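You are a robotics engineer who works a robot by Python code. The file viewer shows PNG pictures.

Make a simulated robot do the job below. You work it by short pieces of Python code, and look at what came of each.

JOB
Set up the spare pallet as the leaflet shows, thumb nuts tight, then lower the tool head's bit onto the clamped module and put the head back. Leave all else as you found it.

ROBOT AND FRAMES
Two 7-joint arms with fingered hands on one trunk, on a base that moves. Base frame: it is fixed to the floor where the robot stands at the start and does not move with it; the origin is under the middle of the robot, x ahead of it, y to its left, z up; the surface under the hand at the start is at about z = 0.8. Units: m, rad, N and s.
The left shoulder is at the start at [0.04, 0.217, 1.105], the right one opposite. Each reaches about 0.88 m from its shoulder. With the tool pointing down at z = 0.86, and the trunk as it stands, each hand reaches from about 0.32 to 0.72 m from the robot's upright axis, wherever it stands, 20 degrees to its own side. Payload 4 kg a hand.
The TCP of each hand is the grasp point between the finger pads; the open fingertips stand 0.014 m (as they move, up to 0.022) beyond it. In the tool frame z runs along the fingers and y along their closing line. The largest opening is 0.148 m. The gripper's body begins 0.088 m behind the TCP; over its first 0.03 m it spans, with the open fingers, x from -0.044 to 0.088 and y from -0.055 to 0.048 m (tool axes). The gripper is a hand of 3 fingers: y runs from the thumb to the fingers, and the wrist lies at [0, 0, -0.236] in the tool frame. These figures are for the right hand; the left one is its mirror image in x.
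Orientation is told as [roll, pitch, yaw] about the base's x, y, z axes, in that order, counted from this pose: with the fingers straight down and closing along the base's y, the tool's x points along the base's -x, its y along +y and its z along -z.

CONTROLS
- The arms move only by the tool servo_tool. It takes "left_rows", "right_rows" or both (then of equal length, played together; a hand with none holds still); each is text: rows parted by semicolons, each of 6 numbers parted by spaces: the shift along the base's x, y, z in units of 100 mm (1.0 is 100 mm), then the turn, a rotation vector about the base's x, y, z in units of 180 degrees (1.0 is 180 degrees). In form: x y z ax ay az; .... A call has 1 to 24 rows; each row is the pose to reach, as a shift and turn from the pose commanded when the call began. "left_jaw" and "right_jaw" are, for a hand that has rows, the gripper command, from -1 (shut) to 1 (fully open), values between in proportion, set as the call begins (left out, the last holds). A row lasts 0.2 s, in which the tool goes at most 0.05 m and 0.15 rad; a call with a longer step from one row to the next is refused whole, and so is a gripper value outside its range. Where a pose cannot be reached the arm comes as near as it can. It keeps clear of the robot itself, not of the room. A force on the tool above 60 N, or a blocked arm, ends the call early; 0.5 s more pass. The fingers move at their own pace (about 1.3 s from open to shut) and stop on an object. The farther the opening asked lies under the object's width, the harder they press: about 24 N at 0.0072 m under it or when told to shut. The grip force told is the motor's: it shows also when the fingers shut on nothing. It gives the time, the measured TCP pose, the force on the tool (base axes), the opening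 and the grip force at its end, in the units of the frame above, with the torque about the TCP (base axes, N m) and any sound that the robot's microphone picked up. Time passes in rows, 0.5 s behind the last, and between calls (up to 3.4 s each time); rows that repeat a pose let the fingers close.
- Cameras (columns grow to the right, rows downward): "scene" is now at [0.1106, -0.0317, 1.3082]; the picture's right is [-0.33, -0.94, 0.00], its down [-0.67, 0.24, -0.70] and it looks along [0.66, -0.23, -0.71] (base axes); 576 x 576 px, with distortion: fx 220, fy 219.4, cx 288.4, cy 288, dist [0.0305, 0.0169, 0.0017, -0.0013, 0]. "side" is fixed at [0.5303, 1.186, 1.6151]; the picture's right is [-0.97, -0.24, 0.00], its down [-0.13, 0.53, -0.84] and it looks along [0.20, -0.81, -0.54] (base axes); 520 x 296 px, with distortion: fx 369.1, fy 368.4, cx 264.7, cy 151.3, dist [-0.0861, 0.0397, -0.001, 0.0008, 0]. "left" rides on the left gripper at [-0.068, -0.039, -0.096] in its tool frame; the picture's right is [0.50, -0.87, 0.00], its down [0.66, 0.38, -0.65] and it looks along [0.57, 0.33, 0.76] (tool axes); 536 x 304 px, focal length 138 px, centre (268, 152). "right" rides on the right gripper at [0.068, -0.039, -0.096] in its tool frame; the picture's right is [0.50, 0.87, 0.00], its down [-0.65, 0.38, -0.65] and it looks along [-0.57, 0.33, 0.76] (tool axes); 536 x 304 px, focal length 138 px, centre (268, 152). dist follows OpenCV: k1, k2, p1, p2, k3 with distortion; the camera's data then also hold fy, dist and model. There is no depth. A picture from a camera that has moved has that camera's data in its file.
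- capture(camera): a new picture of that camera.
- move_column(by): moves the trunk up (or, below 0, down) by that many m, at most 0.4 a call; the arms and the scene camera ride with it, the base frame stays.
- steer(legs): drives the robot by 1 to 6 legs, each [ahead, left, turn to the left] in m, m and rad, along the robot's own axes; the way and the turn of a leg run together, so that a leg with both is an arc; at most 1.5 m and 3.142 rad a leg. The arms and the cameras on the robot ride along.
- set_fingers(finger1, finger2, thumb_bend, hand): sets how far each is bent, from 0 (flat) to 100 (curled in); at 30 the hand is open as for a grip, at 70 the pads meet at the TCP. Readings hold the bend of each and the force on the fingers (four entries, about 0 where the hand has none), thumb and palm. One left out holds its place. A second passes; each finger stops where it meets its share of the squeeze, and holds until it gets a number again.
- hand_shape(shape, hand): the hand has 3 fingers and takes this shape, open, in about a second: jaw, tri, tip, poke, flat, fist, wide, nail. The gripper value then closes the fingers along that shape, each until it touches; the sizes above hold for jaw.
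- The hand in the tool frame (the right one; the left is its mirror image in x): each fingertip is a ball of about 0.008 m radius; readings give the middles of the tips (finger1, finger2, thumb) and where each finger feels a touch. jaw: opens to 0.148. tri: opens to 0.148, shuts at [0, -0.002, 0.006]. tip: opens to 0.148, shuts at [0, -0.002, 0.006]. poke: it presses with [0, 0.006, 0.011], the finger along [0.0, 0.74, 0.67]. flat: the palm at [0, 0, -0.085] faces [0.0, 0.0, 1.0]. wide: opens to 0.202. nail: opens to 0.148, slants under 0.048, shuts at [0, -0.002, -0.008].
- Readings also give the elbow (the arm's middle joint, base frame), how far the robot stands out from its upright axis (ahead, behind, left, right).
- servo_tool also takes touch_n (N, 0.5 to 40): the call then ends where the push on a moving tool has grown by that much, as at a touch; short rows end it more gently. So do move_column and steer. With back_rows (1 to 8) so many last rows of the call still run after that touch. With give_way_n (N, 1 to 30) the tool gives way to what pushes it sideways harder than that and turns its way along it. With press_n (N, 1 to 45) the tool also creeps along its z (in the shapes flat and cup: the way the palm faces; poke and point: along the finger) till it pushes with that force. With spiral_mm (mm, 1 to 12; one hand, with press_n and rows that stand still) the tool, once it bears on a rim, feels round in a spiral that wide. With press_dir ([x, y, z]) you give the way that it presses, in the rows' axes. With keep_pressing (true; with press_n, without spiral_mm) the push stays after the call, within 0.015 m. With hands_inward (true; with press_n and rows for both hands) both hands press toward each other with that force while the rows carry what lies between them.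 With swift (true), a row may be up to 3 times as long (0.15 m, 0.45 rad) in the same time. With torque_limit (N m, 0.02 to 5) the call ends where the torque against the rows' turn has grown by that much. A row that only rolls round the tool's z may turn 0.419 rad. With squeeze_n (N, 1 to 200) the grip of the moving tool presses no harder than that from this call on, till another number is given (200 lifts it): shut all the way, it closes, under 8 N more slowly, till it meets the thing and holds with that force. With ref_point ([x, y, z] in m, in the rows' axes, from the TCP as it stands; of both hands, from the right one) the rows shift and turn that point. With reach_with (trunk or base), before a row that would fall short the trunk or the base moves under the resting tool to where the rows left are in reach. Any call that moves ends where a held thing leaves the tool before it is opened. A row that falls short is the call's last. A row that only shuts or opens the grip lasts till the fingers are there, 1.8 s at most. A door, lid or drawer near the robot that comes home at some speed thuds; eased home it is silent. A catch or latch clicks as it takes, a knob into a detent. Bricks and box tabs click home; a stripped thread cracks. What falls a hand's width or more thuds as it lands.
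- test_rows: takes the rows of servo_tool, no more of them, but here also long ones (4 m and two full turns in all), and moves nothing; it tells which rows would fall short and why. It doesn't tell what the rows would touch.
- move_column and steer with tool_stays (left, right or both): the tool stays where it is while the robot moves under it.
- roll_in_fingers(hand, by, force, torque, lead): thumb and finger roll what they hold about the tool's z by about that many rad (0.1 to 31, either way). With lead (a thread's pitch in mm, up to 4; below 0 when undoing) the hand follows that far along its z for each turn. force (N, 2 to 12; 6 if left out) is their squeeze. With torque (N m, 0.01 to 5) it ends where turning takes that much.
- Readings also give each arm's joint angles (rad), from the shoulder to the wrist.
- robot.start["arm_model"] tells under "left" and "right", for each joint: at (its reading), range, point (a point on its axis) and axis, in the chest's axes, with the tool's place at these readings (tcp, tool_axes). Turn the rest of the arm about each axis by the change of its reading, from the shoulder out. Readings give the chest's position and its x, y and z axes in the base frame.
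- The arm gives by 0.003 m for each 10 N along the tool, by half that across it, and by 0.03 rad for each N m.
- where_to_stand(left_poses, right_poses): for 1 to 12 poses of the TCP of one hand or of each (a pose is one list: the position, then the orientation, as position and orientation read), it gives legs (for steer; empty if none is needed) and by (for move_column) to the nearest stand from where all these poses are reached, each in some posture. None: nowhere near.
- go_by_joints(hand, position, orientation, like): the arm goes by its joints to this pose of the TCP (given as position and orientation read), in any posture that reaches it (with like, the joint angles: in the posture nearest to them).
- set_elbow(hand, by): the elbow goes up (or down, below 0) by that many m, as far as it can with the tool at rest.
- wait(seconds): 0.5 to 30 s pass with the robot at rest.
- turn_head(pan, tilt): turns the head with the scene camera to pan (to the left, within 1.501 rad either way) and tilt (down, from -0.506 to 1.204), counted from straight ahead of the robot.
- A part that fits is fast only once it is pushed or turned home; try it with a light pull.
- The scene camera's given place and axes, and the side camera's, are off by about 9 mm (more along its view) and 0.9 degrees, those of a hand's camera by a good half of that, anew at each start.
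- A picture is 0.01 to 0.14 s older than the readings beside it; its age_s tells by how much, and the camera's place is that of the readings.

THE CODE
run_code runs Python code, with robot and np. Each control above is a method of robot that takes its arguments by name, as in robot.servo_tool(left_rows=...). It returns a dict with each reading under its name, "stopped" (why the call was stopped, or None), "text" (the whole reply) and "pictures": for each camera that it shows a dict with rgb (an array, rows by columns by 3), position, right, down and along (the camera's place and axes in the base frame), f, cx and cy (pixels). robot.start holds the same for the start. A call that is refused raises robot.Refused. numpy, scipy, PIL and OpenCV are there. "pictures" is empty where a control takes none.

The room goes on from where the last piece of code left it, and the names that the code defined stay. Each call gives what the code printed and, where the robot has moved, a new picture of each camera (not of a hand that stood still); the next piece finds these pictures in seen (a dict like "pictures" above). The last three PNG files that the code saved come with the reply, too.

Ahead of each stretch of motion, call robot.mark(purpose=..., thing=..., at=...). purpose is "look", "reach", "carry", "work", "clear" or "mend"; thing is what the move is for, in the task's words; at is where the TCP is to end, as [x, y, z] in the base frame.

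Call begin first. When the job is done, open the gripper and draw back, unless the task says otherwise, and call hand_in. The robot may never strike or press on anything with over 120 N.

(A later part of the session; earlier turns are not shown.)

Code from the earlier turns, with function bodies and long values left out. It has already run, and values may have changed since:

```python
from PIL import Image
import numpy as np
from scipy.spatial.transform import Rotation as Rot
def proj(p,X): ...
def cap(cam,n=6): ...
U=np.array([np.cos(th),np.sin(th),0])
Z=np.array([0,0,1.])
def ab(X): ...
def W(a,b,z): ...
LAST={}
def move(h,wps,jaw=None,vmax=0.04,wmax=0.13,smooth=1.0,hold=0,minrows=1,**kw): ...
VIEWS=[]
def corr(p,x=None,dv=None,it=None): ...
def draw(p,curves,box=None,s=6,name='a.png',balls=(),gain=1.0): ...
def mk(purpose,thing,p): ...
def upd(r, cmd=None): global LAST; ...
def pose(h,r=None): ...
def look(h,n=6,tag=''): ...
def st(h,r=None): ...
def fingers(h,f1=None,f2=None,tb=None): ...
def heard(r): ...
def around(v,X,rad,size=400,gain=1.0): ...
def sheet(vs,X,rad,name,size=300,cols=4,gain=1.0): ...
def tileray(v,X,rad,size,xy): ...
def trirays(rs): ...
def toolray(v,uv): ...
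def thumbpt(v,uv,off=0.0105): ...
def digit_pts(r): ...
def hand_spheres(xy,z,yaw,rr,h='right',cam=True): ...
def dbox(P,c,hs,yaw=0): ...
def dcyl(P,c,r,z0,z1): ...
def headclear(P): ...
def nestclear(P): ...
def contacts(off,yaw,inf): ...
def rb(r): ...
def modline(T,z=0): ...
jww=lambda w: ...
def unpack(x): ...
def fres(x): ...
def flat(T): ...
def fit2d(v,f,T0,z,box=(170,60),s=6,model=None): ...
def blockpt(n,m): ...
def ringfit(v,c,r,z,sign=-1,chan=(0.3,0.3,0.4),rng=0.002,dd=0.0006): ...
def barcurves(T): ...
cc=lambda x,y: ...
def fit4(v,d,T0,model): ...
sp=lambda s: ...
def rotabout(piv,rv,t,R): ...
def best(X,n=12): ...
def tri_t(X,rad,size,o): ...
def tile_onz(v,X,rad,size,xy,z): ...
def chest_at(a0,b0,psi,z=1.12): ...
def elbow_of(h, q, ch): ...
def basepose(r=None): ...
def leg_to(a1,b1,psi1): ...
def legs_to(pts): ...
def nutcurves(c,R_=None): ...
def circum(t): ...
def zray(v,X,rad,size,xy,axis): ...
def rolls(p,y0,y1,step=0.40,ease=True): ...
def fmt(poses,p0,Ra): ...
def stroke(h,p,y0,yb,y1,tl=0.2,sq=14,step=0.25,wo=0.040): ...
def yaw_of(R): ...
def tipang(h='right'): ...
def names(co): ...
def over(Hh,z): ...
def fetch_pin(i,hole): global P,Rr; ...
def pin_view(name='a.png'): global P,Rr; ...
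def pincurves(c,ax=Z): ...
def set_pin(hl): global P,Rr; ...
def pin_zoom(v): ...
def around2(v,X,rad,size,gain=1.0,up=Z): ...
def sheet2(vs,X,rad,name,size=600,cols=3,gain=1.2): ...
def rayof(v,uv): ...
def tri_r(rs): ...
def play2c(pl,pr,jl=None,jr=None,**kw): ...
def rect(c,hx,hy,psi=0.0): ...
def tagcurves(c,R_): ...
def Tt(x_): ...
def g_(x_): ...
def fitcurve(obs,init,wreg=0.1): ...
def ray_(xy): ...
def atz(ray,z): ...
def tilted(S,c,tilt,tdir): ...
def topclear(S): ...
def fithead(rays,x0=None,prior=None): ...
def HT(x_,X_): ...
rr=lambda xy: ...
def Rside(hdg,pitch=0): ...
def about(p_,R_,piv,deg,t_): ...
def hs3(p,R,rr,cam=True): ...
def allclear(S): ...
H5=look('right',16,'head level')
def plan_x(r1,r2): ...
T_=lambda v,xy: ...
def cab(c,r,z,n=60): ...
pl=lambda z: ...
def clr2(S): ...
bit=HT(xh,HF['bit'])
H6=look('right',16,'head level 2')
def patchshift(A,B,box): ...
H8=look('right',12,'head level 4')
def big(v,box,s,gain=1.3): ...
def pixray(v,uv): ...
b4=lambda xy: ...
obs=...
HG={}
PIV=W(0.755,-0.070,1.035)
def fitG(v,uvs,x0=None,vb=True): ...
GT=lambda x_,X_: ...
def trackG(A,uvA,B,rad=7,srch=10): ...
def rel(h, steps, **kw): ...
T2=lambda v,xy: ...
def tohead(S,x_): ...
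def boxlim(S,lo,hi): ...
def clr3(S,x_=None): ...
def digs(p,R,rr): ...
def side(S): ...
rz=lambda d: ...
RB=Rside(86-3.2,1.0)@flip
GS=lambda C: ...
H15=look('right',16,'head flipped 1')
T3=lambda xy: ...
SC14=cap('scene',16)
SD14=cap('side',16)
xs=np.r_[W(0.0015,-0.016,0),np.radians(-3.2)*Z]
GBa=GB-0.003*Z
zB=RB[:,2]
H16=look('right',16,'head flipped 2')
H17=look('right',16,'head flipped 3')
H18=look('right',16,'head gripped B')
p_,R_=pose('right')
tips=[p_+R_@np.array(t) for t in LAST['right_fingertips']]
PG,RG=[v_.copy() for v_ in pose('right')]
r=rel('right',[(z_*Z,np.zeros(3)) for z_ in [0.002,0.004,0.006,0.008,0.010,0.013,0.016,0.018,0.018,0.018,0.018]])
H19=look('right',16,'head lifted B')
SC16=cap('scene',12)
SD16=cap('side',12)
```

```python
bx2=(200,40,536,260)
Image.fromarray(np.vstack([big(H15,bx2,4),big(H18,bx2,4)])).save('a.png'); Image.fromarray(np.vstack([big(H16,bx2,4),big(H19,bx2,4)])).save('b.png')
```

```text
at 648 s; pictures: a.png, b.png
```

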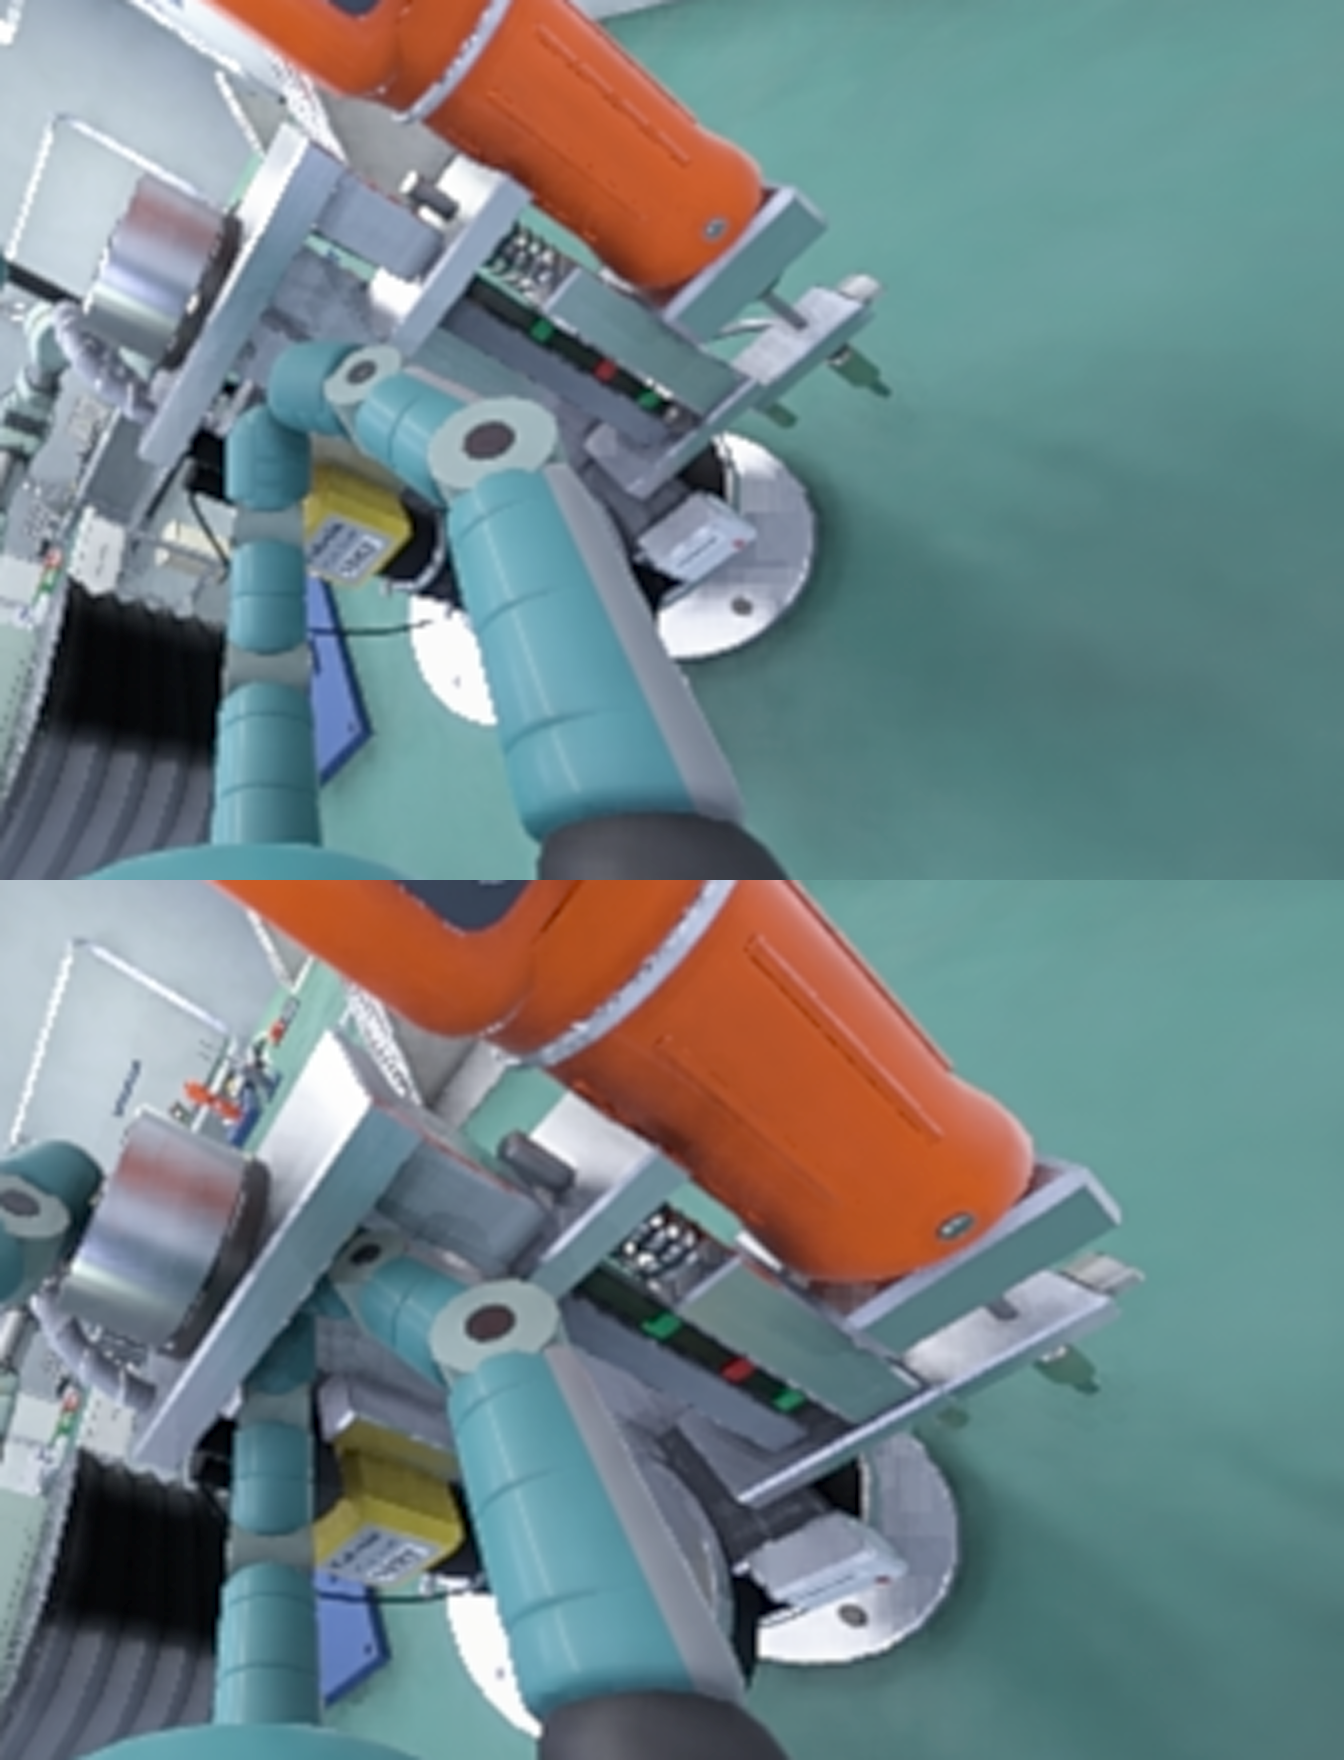

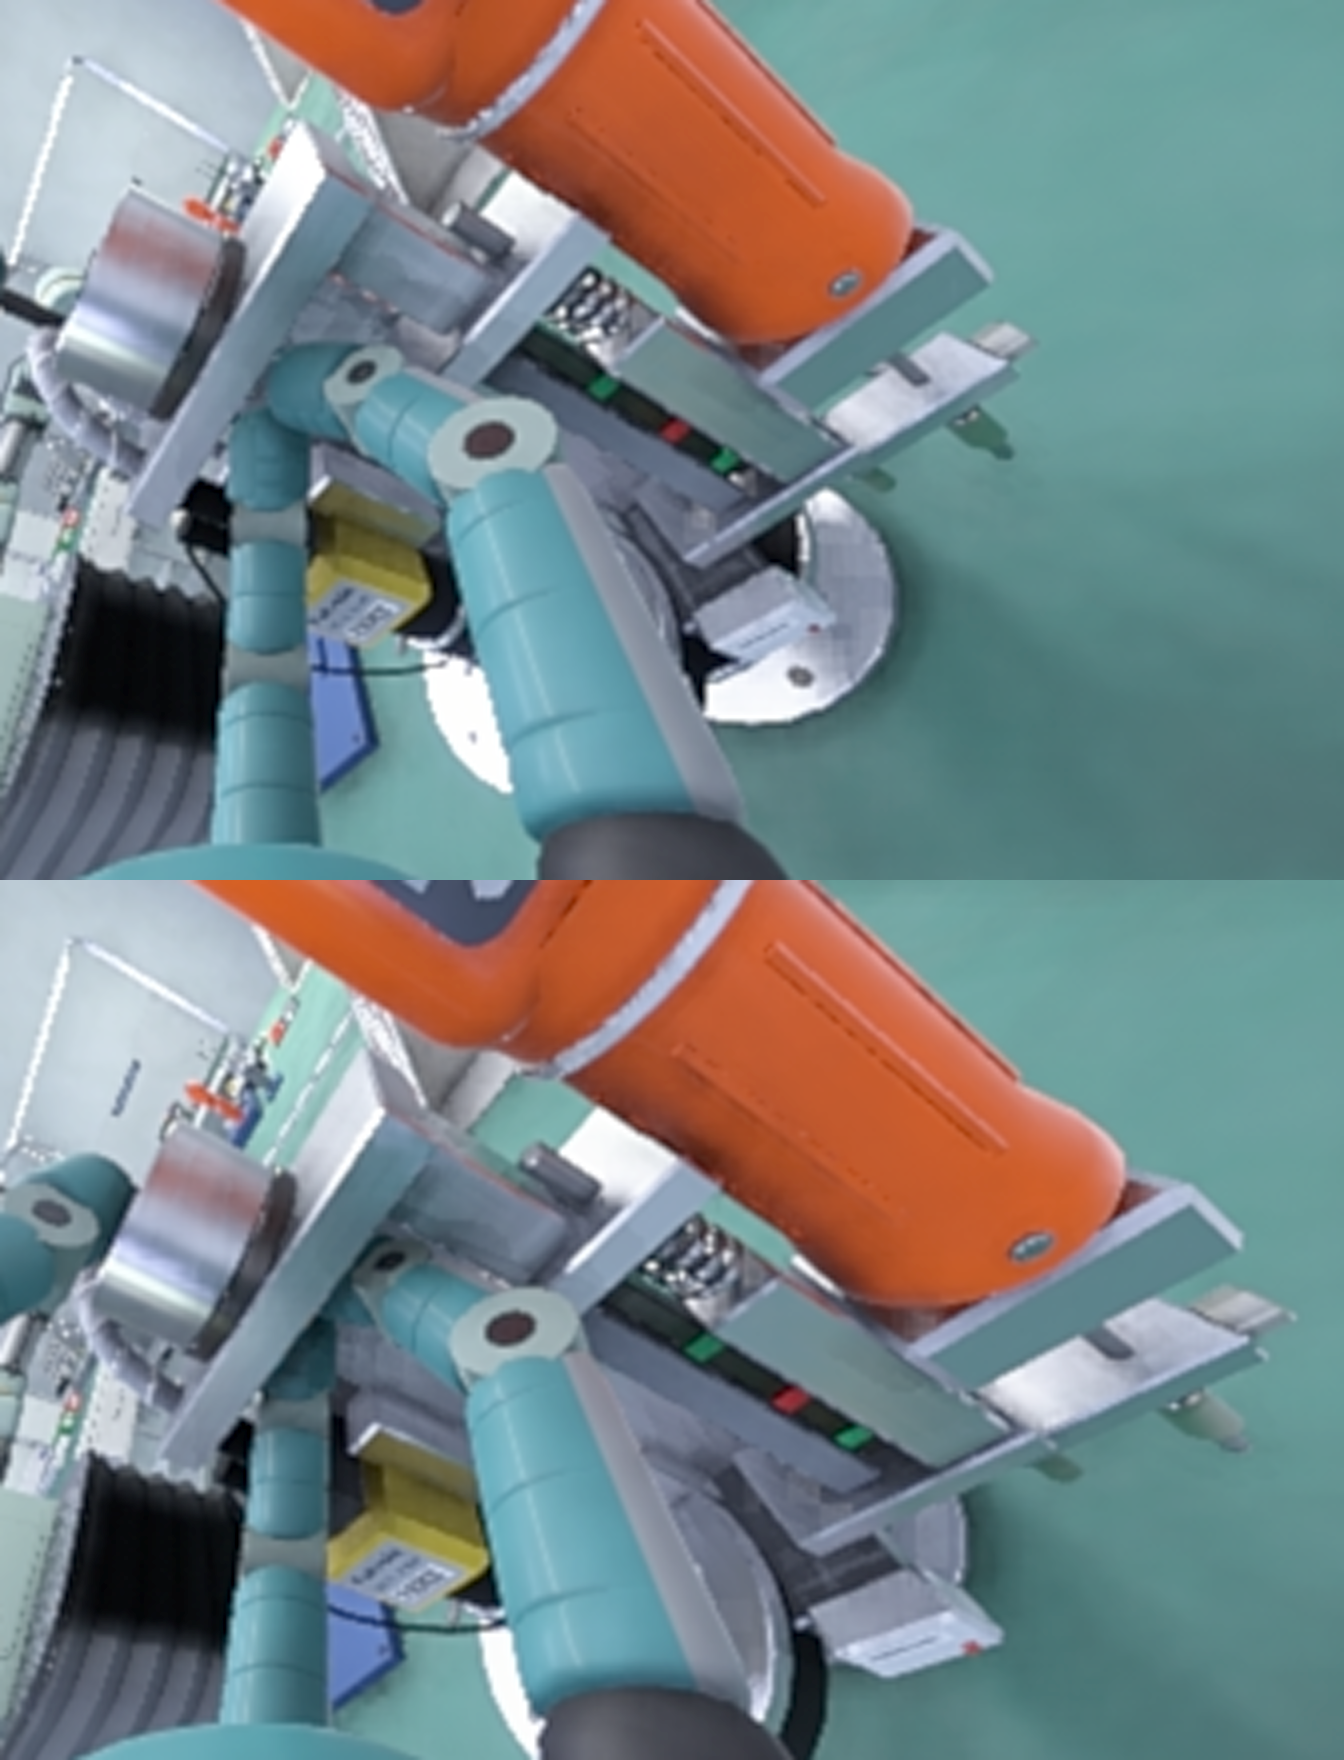

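```python
c4=lambda xy:((xy[0]+.5)/4-.5+200,((xy[1]%880)+.5)/4-.5+40)
ob2={'g2':[(542,329),(602,386),(660,1326),(703,1347)],'red':[(604,371),(675,431),(738,1370),(790,1399)],'g1':[(649,399),(726,460),(789,1399),(852,1437)],
'dscr':[(714,229),(845,283),(954,1224),(1029,1247)],'bit':[(889,395),(1010,457),(1096,1390),(1247,1447)],'led':[(738,546),(815,628),(882,1579),(972,1648)],
'pBRt':[(307,140),(324,166),(376,1100),(387,1110)],'pFRt':[(137,455),(124,512),(131,1455),(157,1455)],'mnt':[(828,226),(993,279),(1122,1219),(1242,1243)],'lowF':[(637,499),(692,566),(750,1507),(810,1552)]}
def invray(ray,x_):
    o,e=ray; Rm=Rot.from_rotvec(x_[3:]).as_matrix(); return PIV+Rm.T@(o-PIV-x_[:3]),Rm.T@e
old={'g2':'g2','red':'red','g1':'g1','pBRt':'pBRt','pFRt':'pFRt'}
for k,o_ in ob2.items():
    rs=[invray(pixray(v,c4(xy)),xs) for v,xy in zip([H15,H16,H18],o_)]
    if k in old: rs+=[pixray(v,b4(xy)) for v,xy in zip([H5,H6,H8],obs[k])]
    if k=='bit': rs+=[pixray(H5,b4((169,200)))]
    print(k,end=' '); HG[k+'_']=tri_r(rs)
uv18={k+'_':c4(o_[2]) for k,o_ in ob2.items()}; uv19={k+'_':c4(o_[3]) for k,o_ in ob2.items()}
x18=fitG(H18,uv18); x19=fitG(H19,uv19)
def report(x_):
    print('bit',ab(GT(x_,HG['bit_'])),'foot',ab(GT(x_,W(0.752,-0.062,0.853))),'knob',ab(GT(x_,W(0.7522,-0.0606,1.075))))
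    p_,R_=pose('right'); S=np.array([np.r_[ab(p_+R_@np.array(t)),0] for t in LAST['right_fingertips']]); print('tips in head frame',tohead(S,x_)[:,:3].round(4).tolist())
report(x19)
```

```text
g2 [ 0.7964 -0.085   0.9573] [0.2, 0.6, 0.5, 0.6, 1.0, 1.1]
red [ 0.7963 -0.0852  0.929 ] [0.5, 0.4, 0.9, 0.5, 0.8, 0.8]
g1 [ 0.7965 -0.085   0.9068] [0.6, 0.6, 0.8, 0.3, 1.1, 1.0]
dscr [ 0.8374 -0.0992  0.948 ] [0.4, 0.4, 0.3]
bit [ 0.8386 -0.0789  0.819 ] [0.2, 0.6, 1.1, 0.4]
led [ 0.7742 -0.1102  0.8577] [0.8, 0.8, 0.5]
pBRt [ 0.8042 -0.0901  1.0451] [0.4, 0.4, 2.2, 0.9, 1.0, 0.9]
pFRt [ 0.7049 -0.0863  1.0448] [1.2, 0.5, 0.4, 1.3, 1.1, 0.9]
mnt [ 0.8528 -0.0987  0.9212] [0.4, 0.6, 0.4]
lowF [ 0.7671 -0.0918  0.8847] [0.4, 1.0, 0.8]
shift mm [  2.  -15.5  -1.5] rot deg abz [-0.26  0.13 -3.07] rms 0.51
shift mm [  4.2 -14.    6. ] rot deg abz [-6.85 -1.22 -3.85] rms 0.44
bit [ 0.8456 -0.1242  0.8297] foot [ 0.7598 -0.0977  0.8593] knob [ 0.7563 -0.0697  1.0795]
tips in head frame [[0.7643, -0.0706, 1.0284], [0.7473, -0.0693, 1.0289], [0.757, -0.075, 1.0807]]
at 648 s; pictures: none, as the robot has not moved
```

```python
r=fingers('right',None,None,rb(0.0365)); st('right',r); print(ab(r.get('right_mean force')))
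def headpose(prev_v,prev_uv,x0,tag='',vb=True):
    v=look('right',12,tag); uv=trackG(prev_v,prev_uv,v,rad=6,srch=12); x_=fitG(v,uv,x0); report(x_); return v,uv,x_
H20,uv20,x20=headpose(H19,uv19,x19,'firm')
Image.fromarray(np.vstack([big(H19,bx2,4),big(H20,bx2,4)])).save('b.png')
```

```text
[[0.0071, 0.0152, 0.0079], [-0.007, 0.0149, 0.0073], [-0.0001, -0.037, 0.0054]] [66.0, 66.0, 53.0] [14.9, 15.0, 0.1, 0.0, 15.3, 0.0] [[0.0072, 0.0095, 0.0082], [-0.0064, 0.0101, 0.0081], [0.0001, -0.0316, 0.0055]]
right abz [ 0.7588 -0.0918  1.0468] rpy [-88.61  -0.12 172.79] F [  1.1  -1.  -13.1] M [-0.21  0.07  0.03] w 0.0374 g 22.8 ff [14.9, 15.0, 0.1, 0.0, 15.3, 0.0] q7 -2.021 t 649.8 | None
[  0.6597  -0.8892 -14.61  ]
g2_ -2.25 -3.25 0.95; red_ -4.75 -4.75 0.98; g1_ -7.0 -5.75 0.98; dscr_ -12.0 -4.25 0.86; bit_ -12.0 -6.5 0.46; led_ -7.5 -10.5 0.82; pBRt_ 5.0 1.75 0.94; pFRt_ 5.0 1.0 0.8; mnt_ -6.0 5.25 0.5; lowF_ -5.75 -7.0 0.97; 
shift mm [  3.4 -11.7   1.8] rot deg abz [-4.17 -0.82 -1.02] rms 0.55
bit [ 0.8447 -0.1078  0.8233] foot [ 0.758  -0.0869  0.8547] knob [ 0.7552 -0.0694  1.076 ]
tips in head frame [[0.7634, -0.0729, 1.0292], [0.7493, -0.072, 1.0298], [0.757, -0.0771, 1.0814]]
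at 650 s; pictures: scene, side, b.png
```

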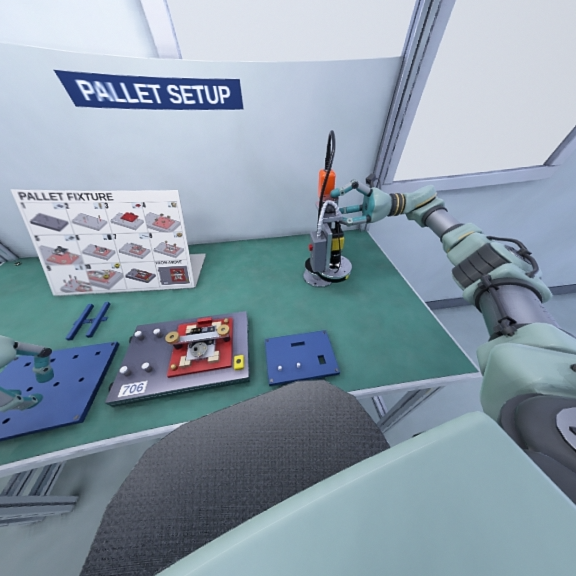

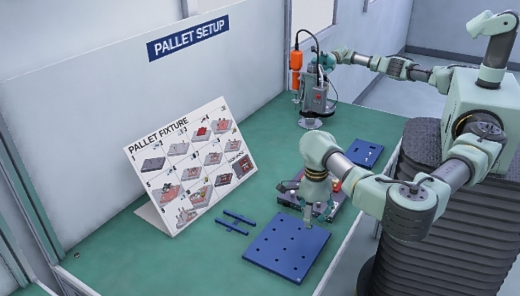

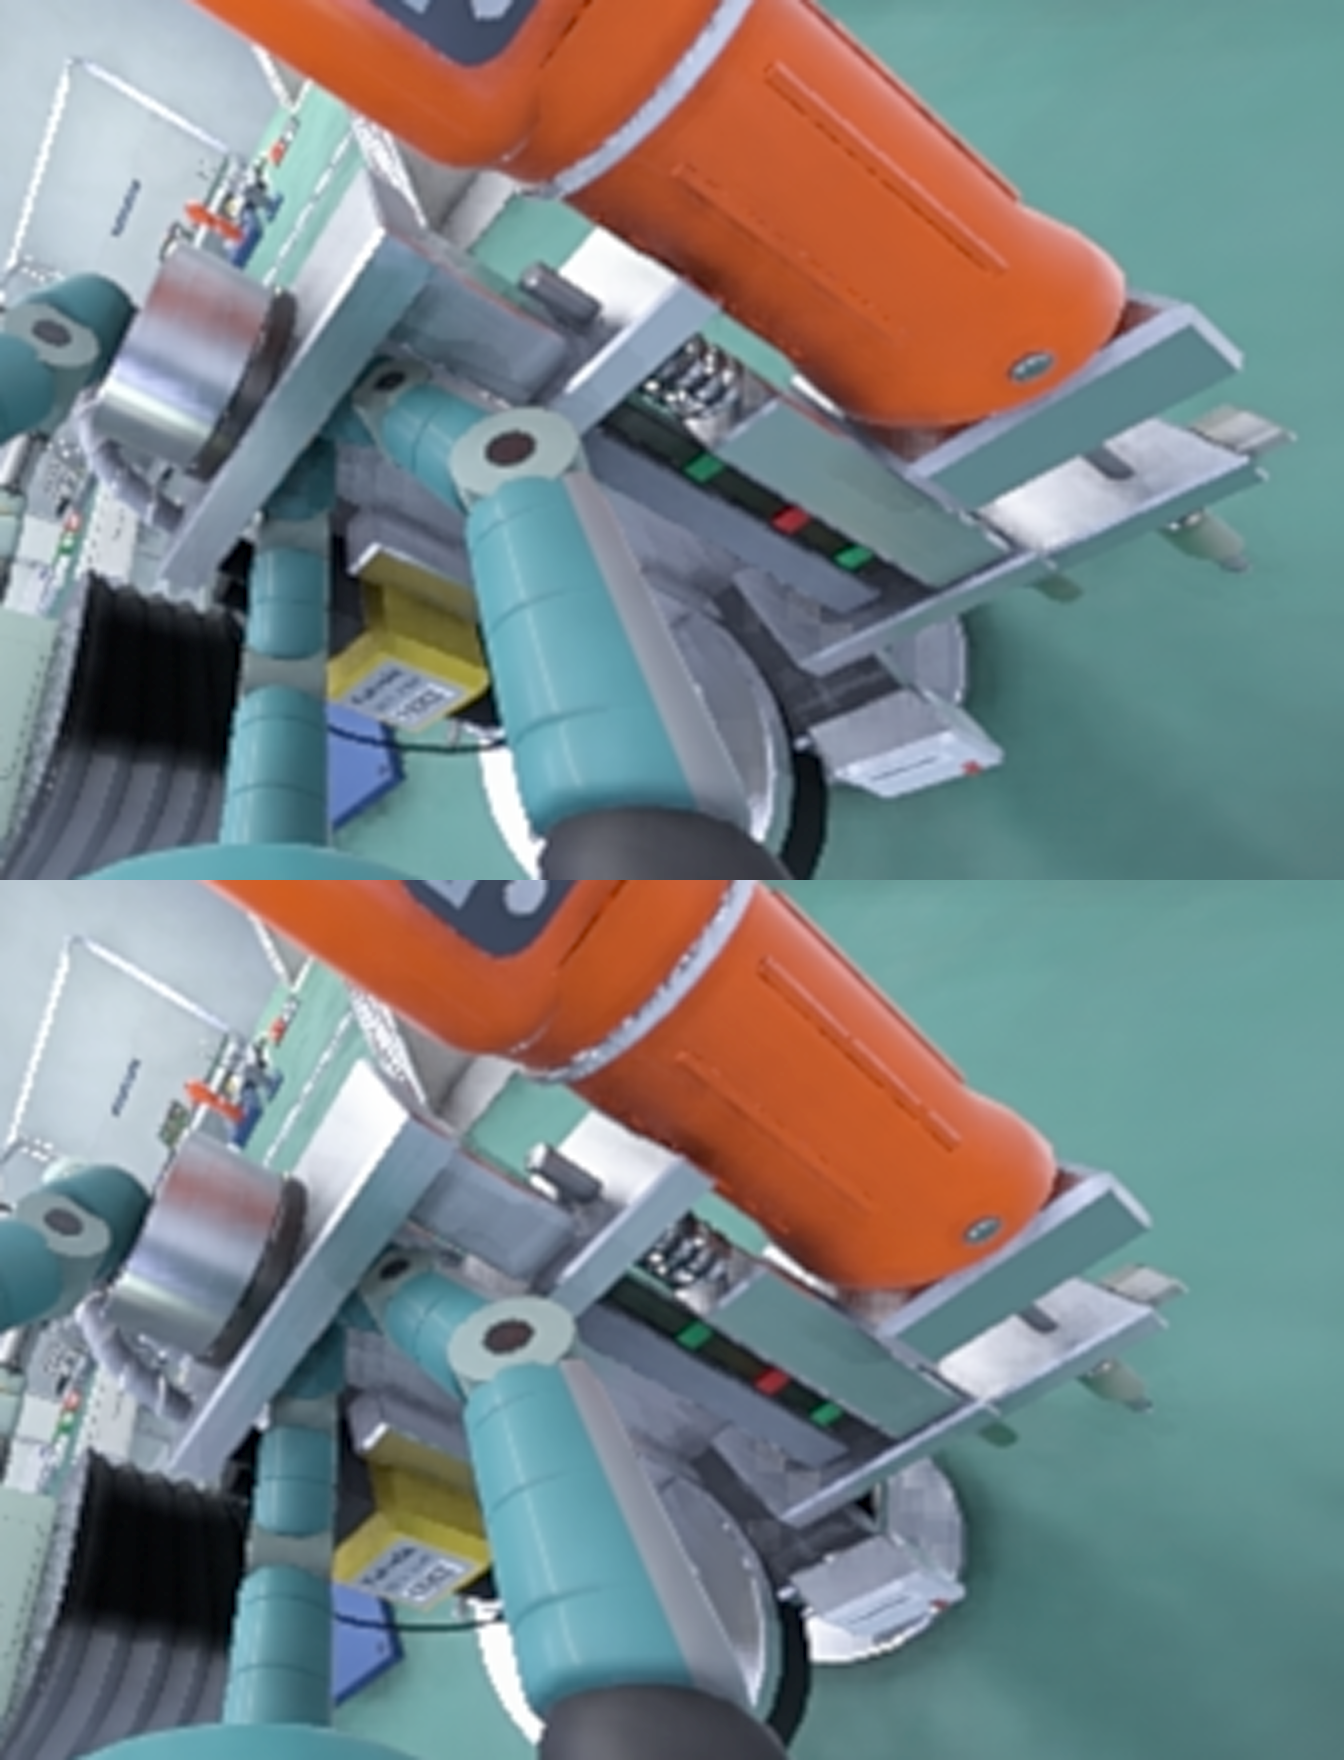

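```python
uv20={k+'_':c4(xy) for k,xy in dict(g2=(694,1335),red=(771,1380),g1=(825,1414),dscr=(980,1229),bit=(1151,1411),led=(941,1606),pBRt=(408,1116),pFRt=(170,1460),mnt=(1152,1219),lowF=(787,1524)).items()}
x20=fitG(H20,uv20,x20); report(x20)
p_,R_=pose('right'); mk('carry','tool head',p_+0.015*Z)
rv=np.radians(3.0)*U
r=rel('right',[(0.016*s_*Z,rv*t_) for s_,t_ in [(0.15,0),(0.35,0.1),(0.6,0.4),(0.85,0.75),(1,1),(1,1),(1,1)]]); st('right',r); heard(r); print(ab(r.get('right_mean force')),r['right_fingertips'],r['right_bend'])
H21,uv21,x21=headpose(H20,uv20,x20,'up')
r=upd(robot.wait(seconds=1.5),None); st('right',r); print(r['right_fingertips'])
H22,uv22,x22=headpose(H21,uv21,x21,'up2')
Image.fromarray(np.vstack([big(H21,bx2,4),big(H22,bx2,4)])).save('b.png')
```

```text
shift mm [  3.6 -12.7   2.8] rot deg abz [-4.   -0.68 -0.52] rms 0.64
bit [ 0.8445 -0.1074  0.824 ] foot [ 0.7577 -0.0874  0.8556] knob [ 0.7554 -0.0705  1.077 ]
tips in head frame [[0.7632, -0.072, 1.0284], [0.7491, -0.0709, 1.0289], [0.7566, -0.076, 1.0805]]
right abz [ 0.7574 -0.0926  1.0672] rpy [-91.71  -0.22 172.87] F [  0.4   0.2 -19.2] M [-0.35  0.03  0.  ] w 0.0374 g 22.7 ff [16.6, 16.3, 0.0, 0.0, 13.0, 0.0] q7 -1.99 t 652.3 | None
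[  0.2056   0.1861 -18.59  ] [[0.0066, 0.0167, 0.0081], [-0.0072, 0.0167, 0.0086], [0.0003, -0.0355, 0.005]] [65.0, 65.0, 54.0]
g2_ 1.75 -0.5 0.93; red_ 1.5 -1.5 0.98; g1_ 1.5 -1.75 0.98; dscr_ 2.5 -0.5 0.97; bit_ 2.25 -2.75 0.93; led_ -2.0 -5.0 0.67; pBRt_ 2.0 2.0 0.89; pFRt_ 1.5 2.25 0.9; mnt_ 2.75 -1.25 0.99; lowF_ 1.0 -2.5 0.97; 
shift mm [  2.2 -14.   22.3] rot deg abz [ 0.33 -1.94 -1.47] rms 0.87
bit [ 0.8477 -0.0939  0.8442] foot [ 0.7605 -0.0749  0.8754] knob [ 0.7532 -0.0747  1.0973]
tips in head frame [[0.7625, -0.0707, 1.0281], [0.7489, -0.0688, 1.0287], [0.7578, -0.0744, 1.0804]]
right abz [ 0.7578 -0.0925  1.0675] rpy [-91.71  -0.23 172.8 ] F [ -0.3  -0.1 -18.4] M [-0.35 -0.01  0.02] w 0.0374 g 23.3 ff [16.7, 16.3, 0.0, 0.0, 12.9, 0.0] q7 -1.988 t 653.8 | None
[[0.0066, 0.0167, 0.0081], [-0.0072, 0.0167, 0.0086], [0.0003, -0.0355, 0.005]]
g2_ 0.25 0.0 0.97; red_ 0.25 0.0 0.99; g1_ 0.25 -0.25 0.97; dscr_ 0.25 -0.5 0.99; bit_ 0.0 -0.75 0.97; pBRt_ 0.0 0.0 0.99; pFRt_ 0.0 0.0 0.99; mnt_ 0.5 0.0 0.99; lowF_ 0.0 0.0 0.99; 
shift mm [  2.7 -14.2  22.8] rot deg abz [ 0.5  -2.01 -1.6 ] rms 0.81
bit [ 0.8485 -0.0937  0.8448] foot [ 0.7613 -0.0747  0.8759] knob [ 0.7538 -0.0751  1.0978]
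tips in head frame [[0.7625, -0.0704, 1.028], [0.7488, -0.0686, 1.0285], [0.7578, -0.074, 1.0804]]
at 654 s; pictures: scene, right, side, b.png
```

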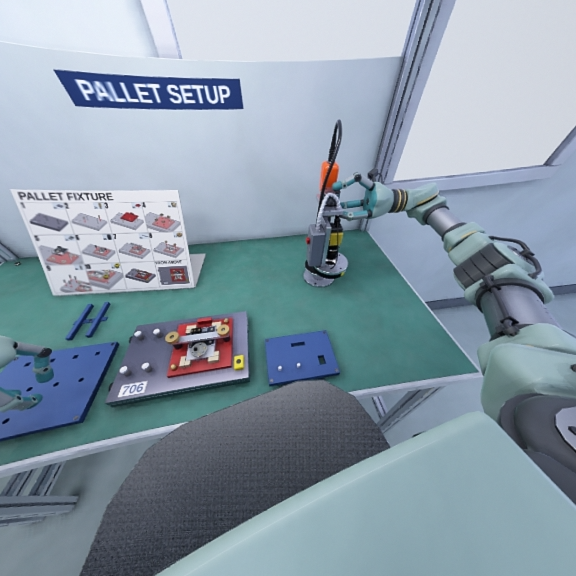

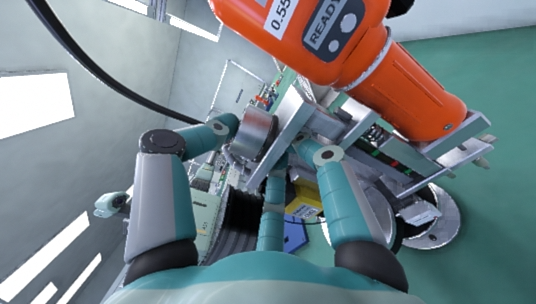

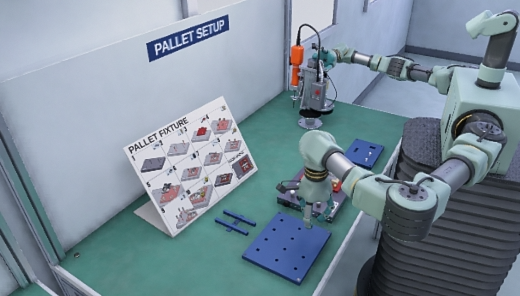

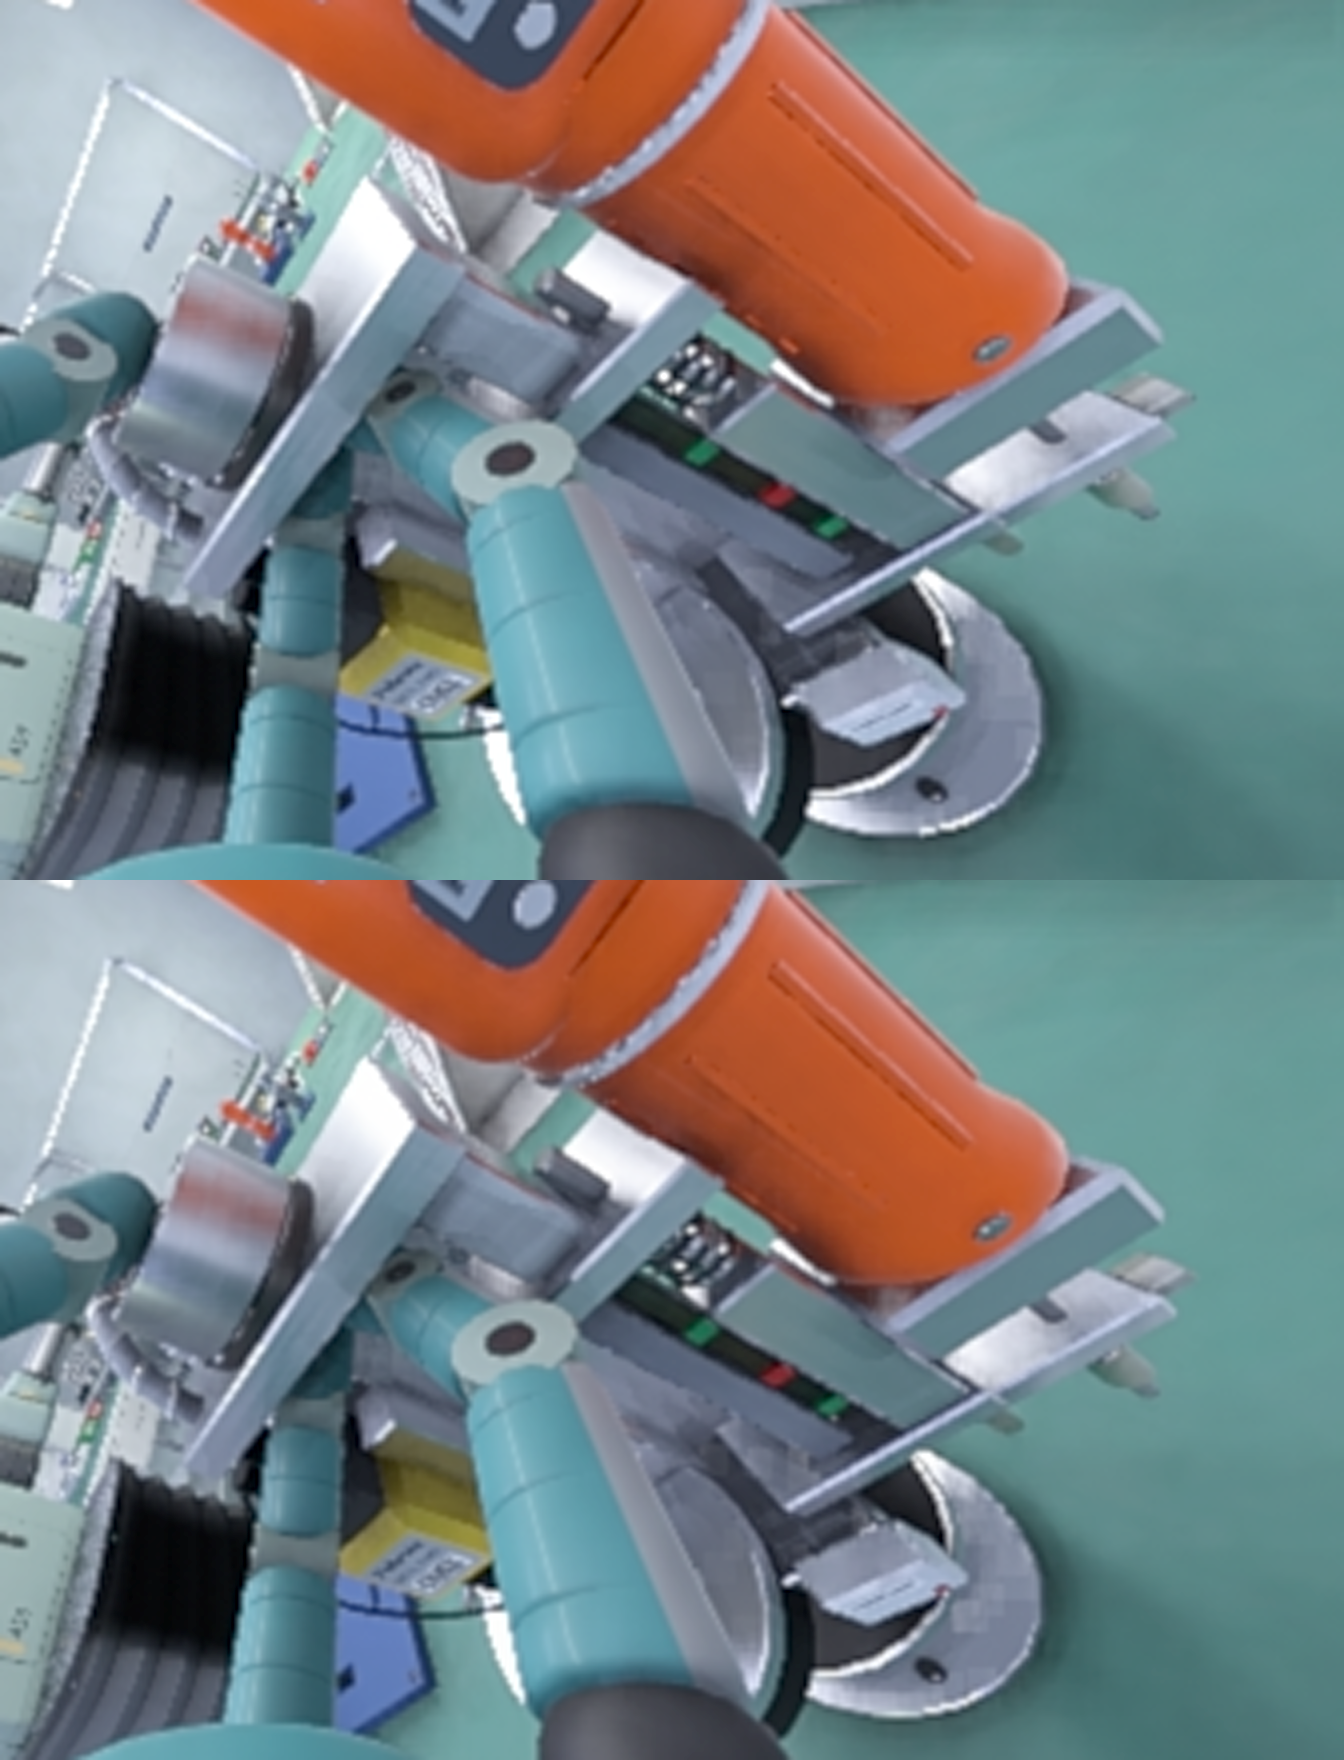

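```python
SC17=cap('scene',8); SC17['hand']='scene'; SD17=cap('side',8); SD17['hand']='side'
pts=[(120,560),(150,490),(185,440),(240,410),(290,388),(312,380),(335,384),(355,400),(372,425),(388,447)]
cur=[]
for h_ in [0.90,0.95,1.0]:
    P=np.array([(lambda o,e:o+e*(h_-o[2])/e[2])(*rayof(SC17,uv)) for uv in pts]); cur.append(P); print(h_,ab(P)[:,:2].round(3).tolist())
_=draw(SD17,cur,box=(360,90,520,260),s=7,name='a.png',gain=1.6)
_=draw(SC17,[np.array([P_]) for P_ in cur[0]],box=(60,280,460,576),s=3,name='b.png',gain=1.3)
_=draw(H22,cur,box=(160,140,330,280),s=7,name='c.png',gain=1.8)
```

```text
0.9 [[0.206, 0.331], [0.258, 0.317], [0.307, 0.28], [0.334, 0.194], [0.355, 0.101], [0.363, 0.056], [0.348, 0.015], [0.316, -0.012], [0.275, -0.025], [0.244, -0.036]]
0.95 [[0.205, 0.308], [0.252, 0.295], [0.295, 0.263], [0.319, 0.186], [0.337, 0.104], [0.344, 0.065], [0.331, 0.028], [0.302, 0.005], [0.266, -0.007], [0.239, -0.017]]
1.0 [[0.205, 0.284], [0.245, 0.273], [0.283, 0.245], [0.303, 0.178], [0.32, 0.107], [0.325, 0.073], [0.314, 0.041], [0.289, 0.021], [0.258, 0.011], [0.234, 0.002]]
at 654 s; pictures: a.png, b.png, c.png
```

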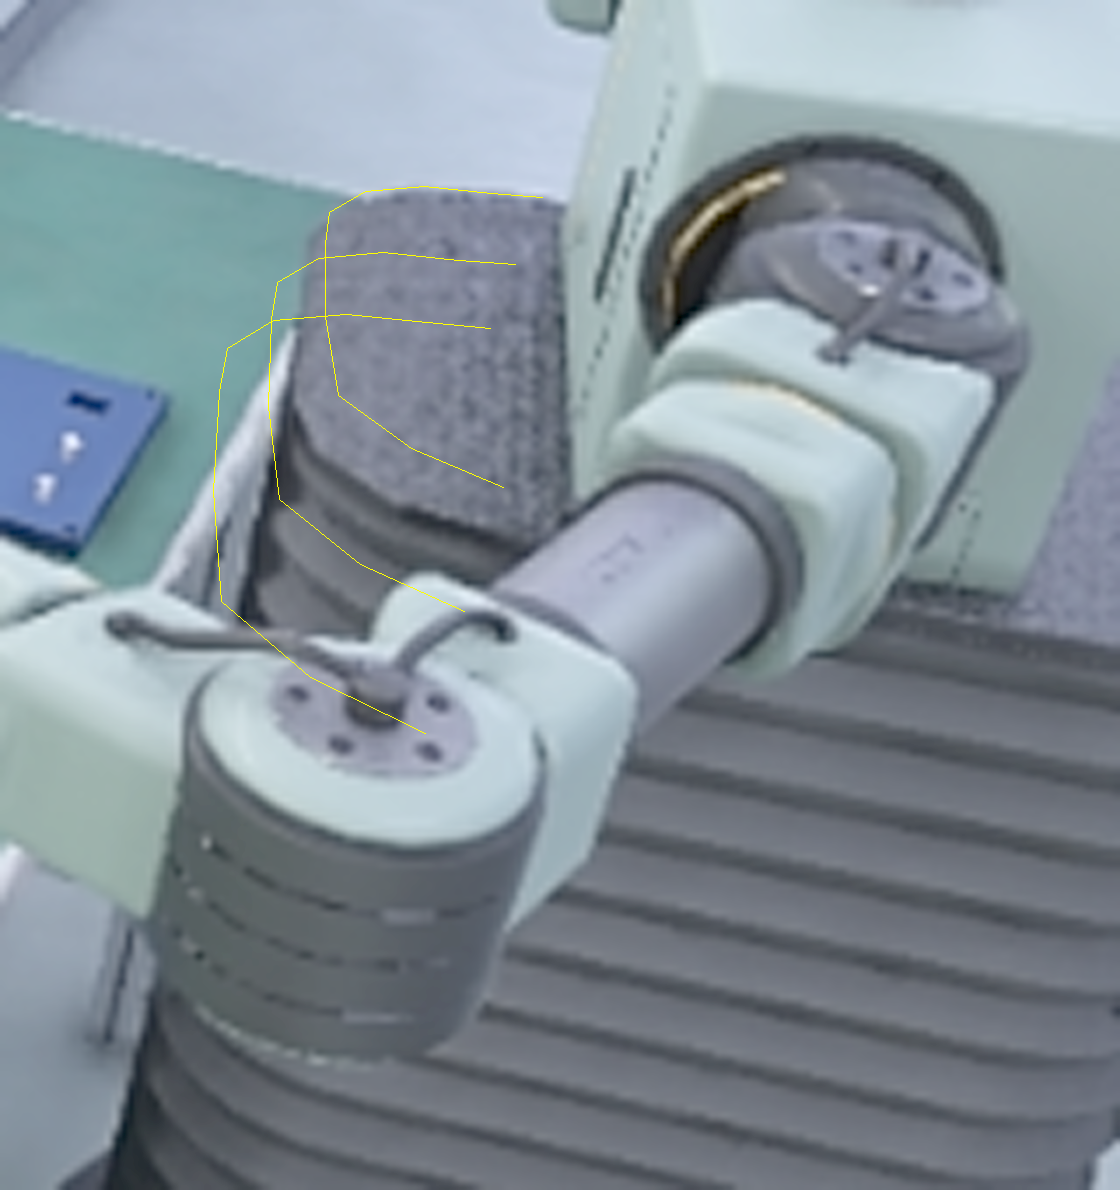

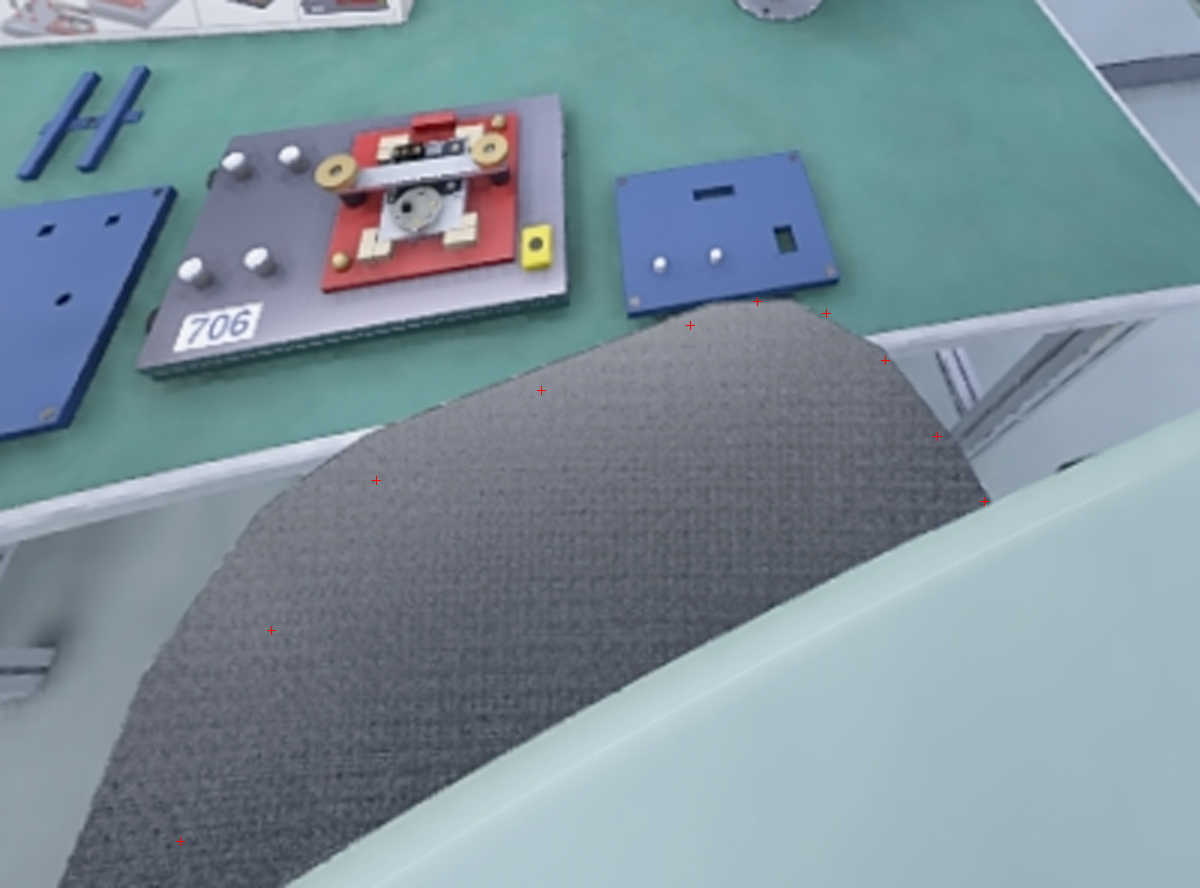

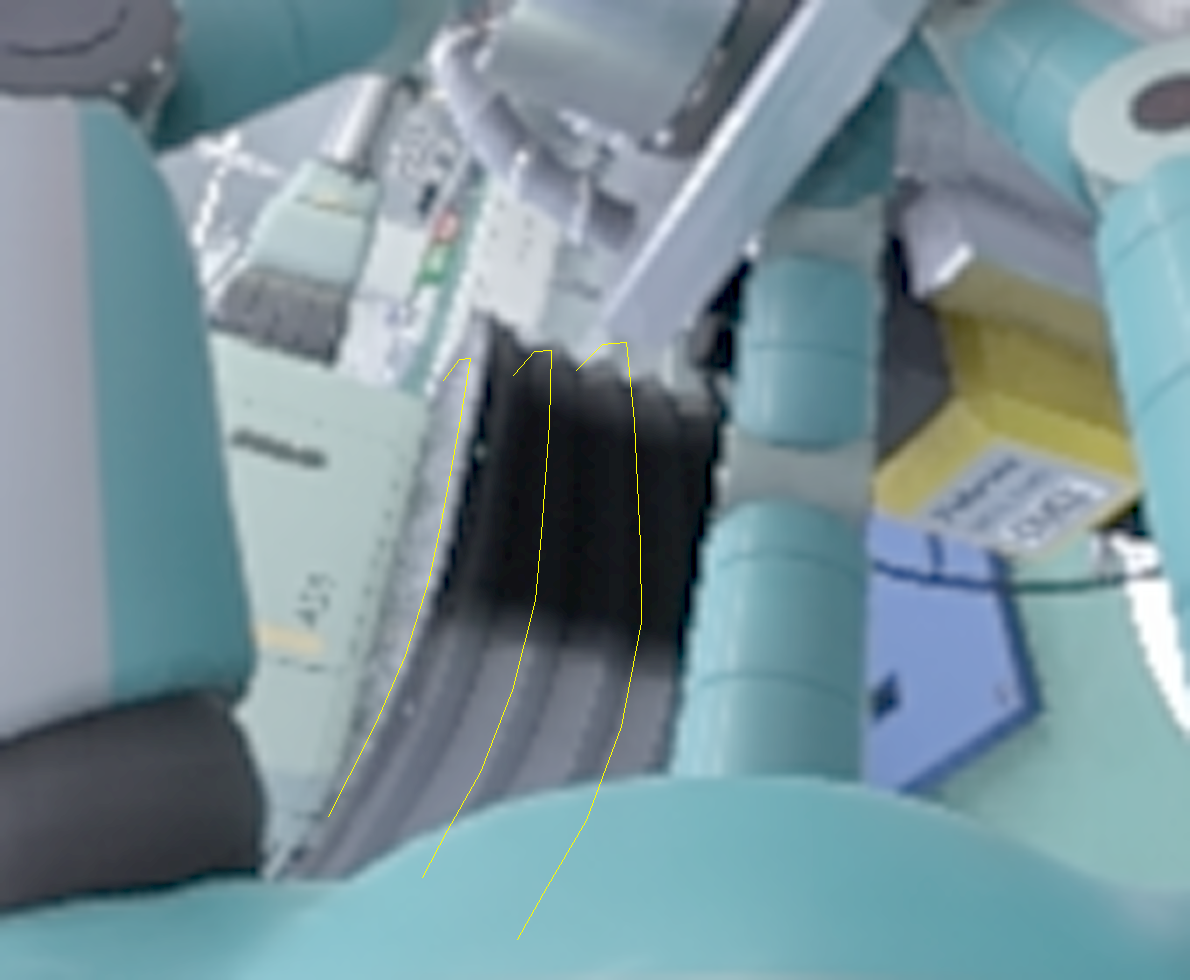

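```python
L20=look('left',16,'module')
Xm=W(0.505,0.293,0.853)
cands=[v for v in VIEWS if v.get('hand') in('left','right')]
def score(v):
    q=corr(v); d=Xm-q['position']; D=np.linalg.norm(d); uv=proj(q,Xm[None])[0]
    return D if (d@np.array(q['along'])>0 and 10<uv[0]<526 and 10<uv[1]<230) else 9
late=[(i,v) for i,v in enumerate(VIEWS)][-75:]
best=sorted([(score(v),i) for i,v in late if v.get('hand') in('left','right')])[:10]; print([(round(s_,3),i,VIEWS[i].get('tag')) for s_,i in best])
sheet2([('L',L20),('SC',SC17)]+[(str(i),VIEWS[i]) for s_,i in best[:4]],Xm,0.055,'a.png',size=640,cols=3)
```

```text
[(np.float64(0.143), 172, 'pin hover'), (np.float64(0.174), 170, 'p3 in'), (np.float64(0.176), 151, 'nut2 open'), (np.float64(0.179), 194, 'tag in'), (np.float64(0.188), 196, 'tag press'), (np.float64(0.189), 169, 'pin hover'), (np.float64(0.19), 192, 'tag hover'), (np.float64(0.198), 163, 'p1 in'), (np.float64(0.2), 161, 'p1 in'), (np.float64(0.212), 159, 'p1 hover')]
at 654 s; pictures: a.png
```

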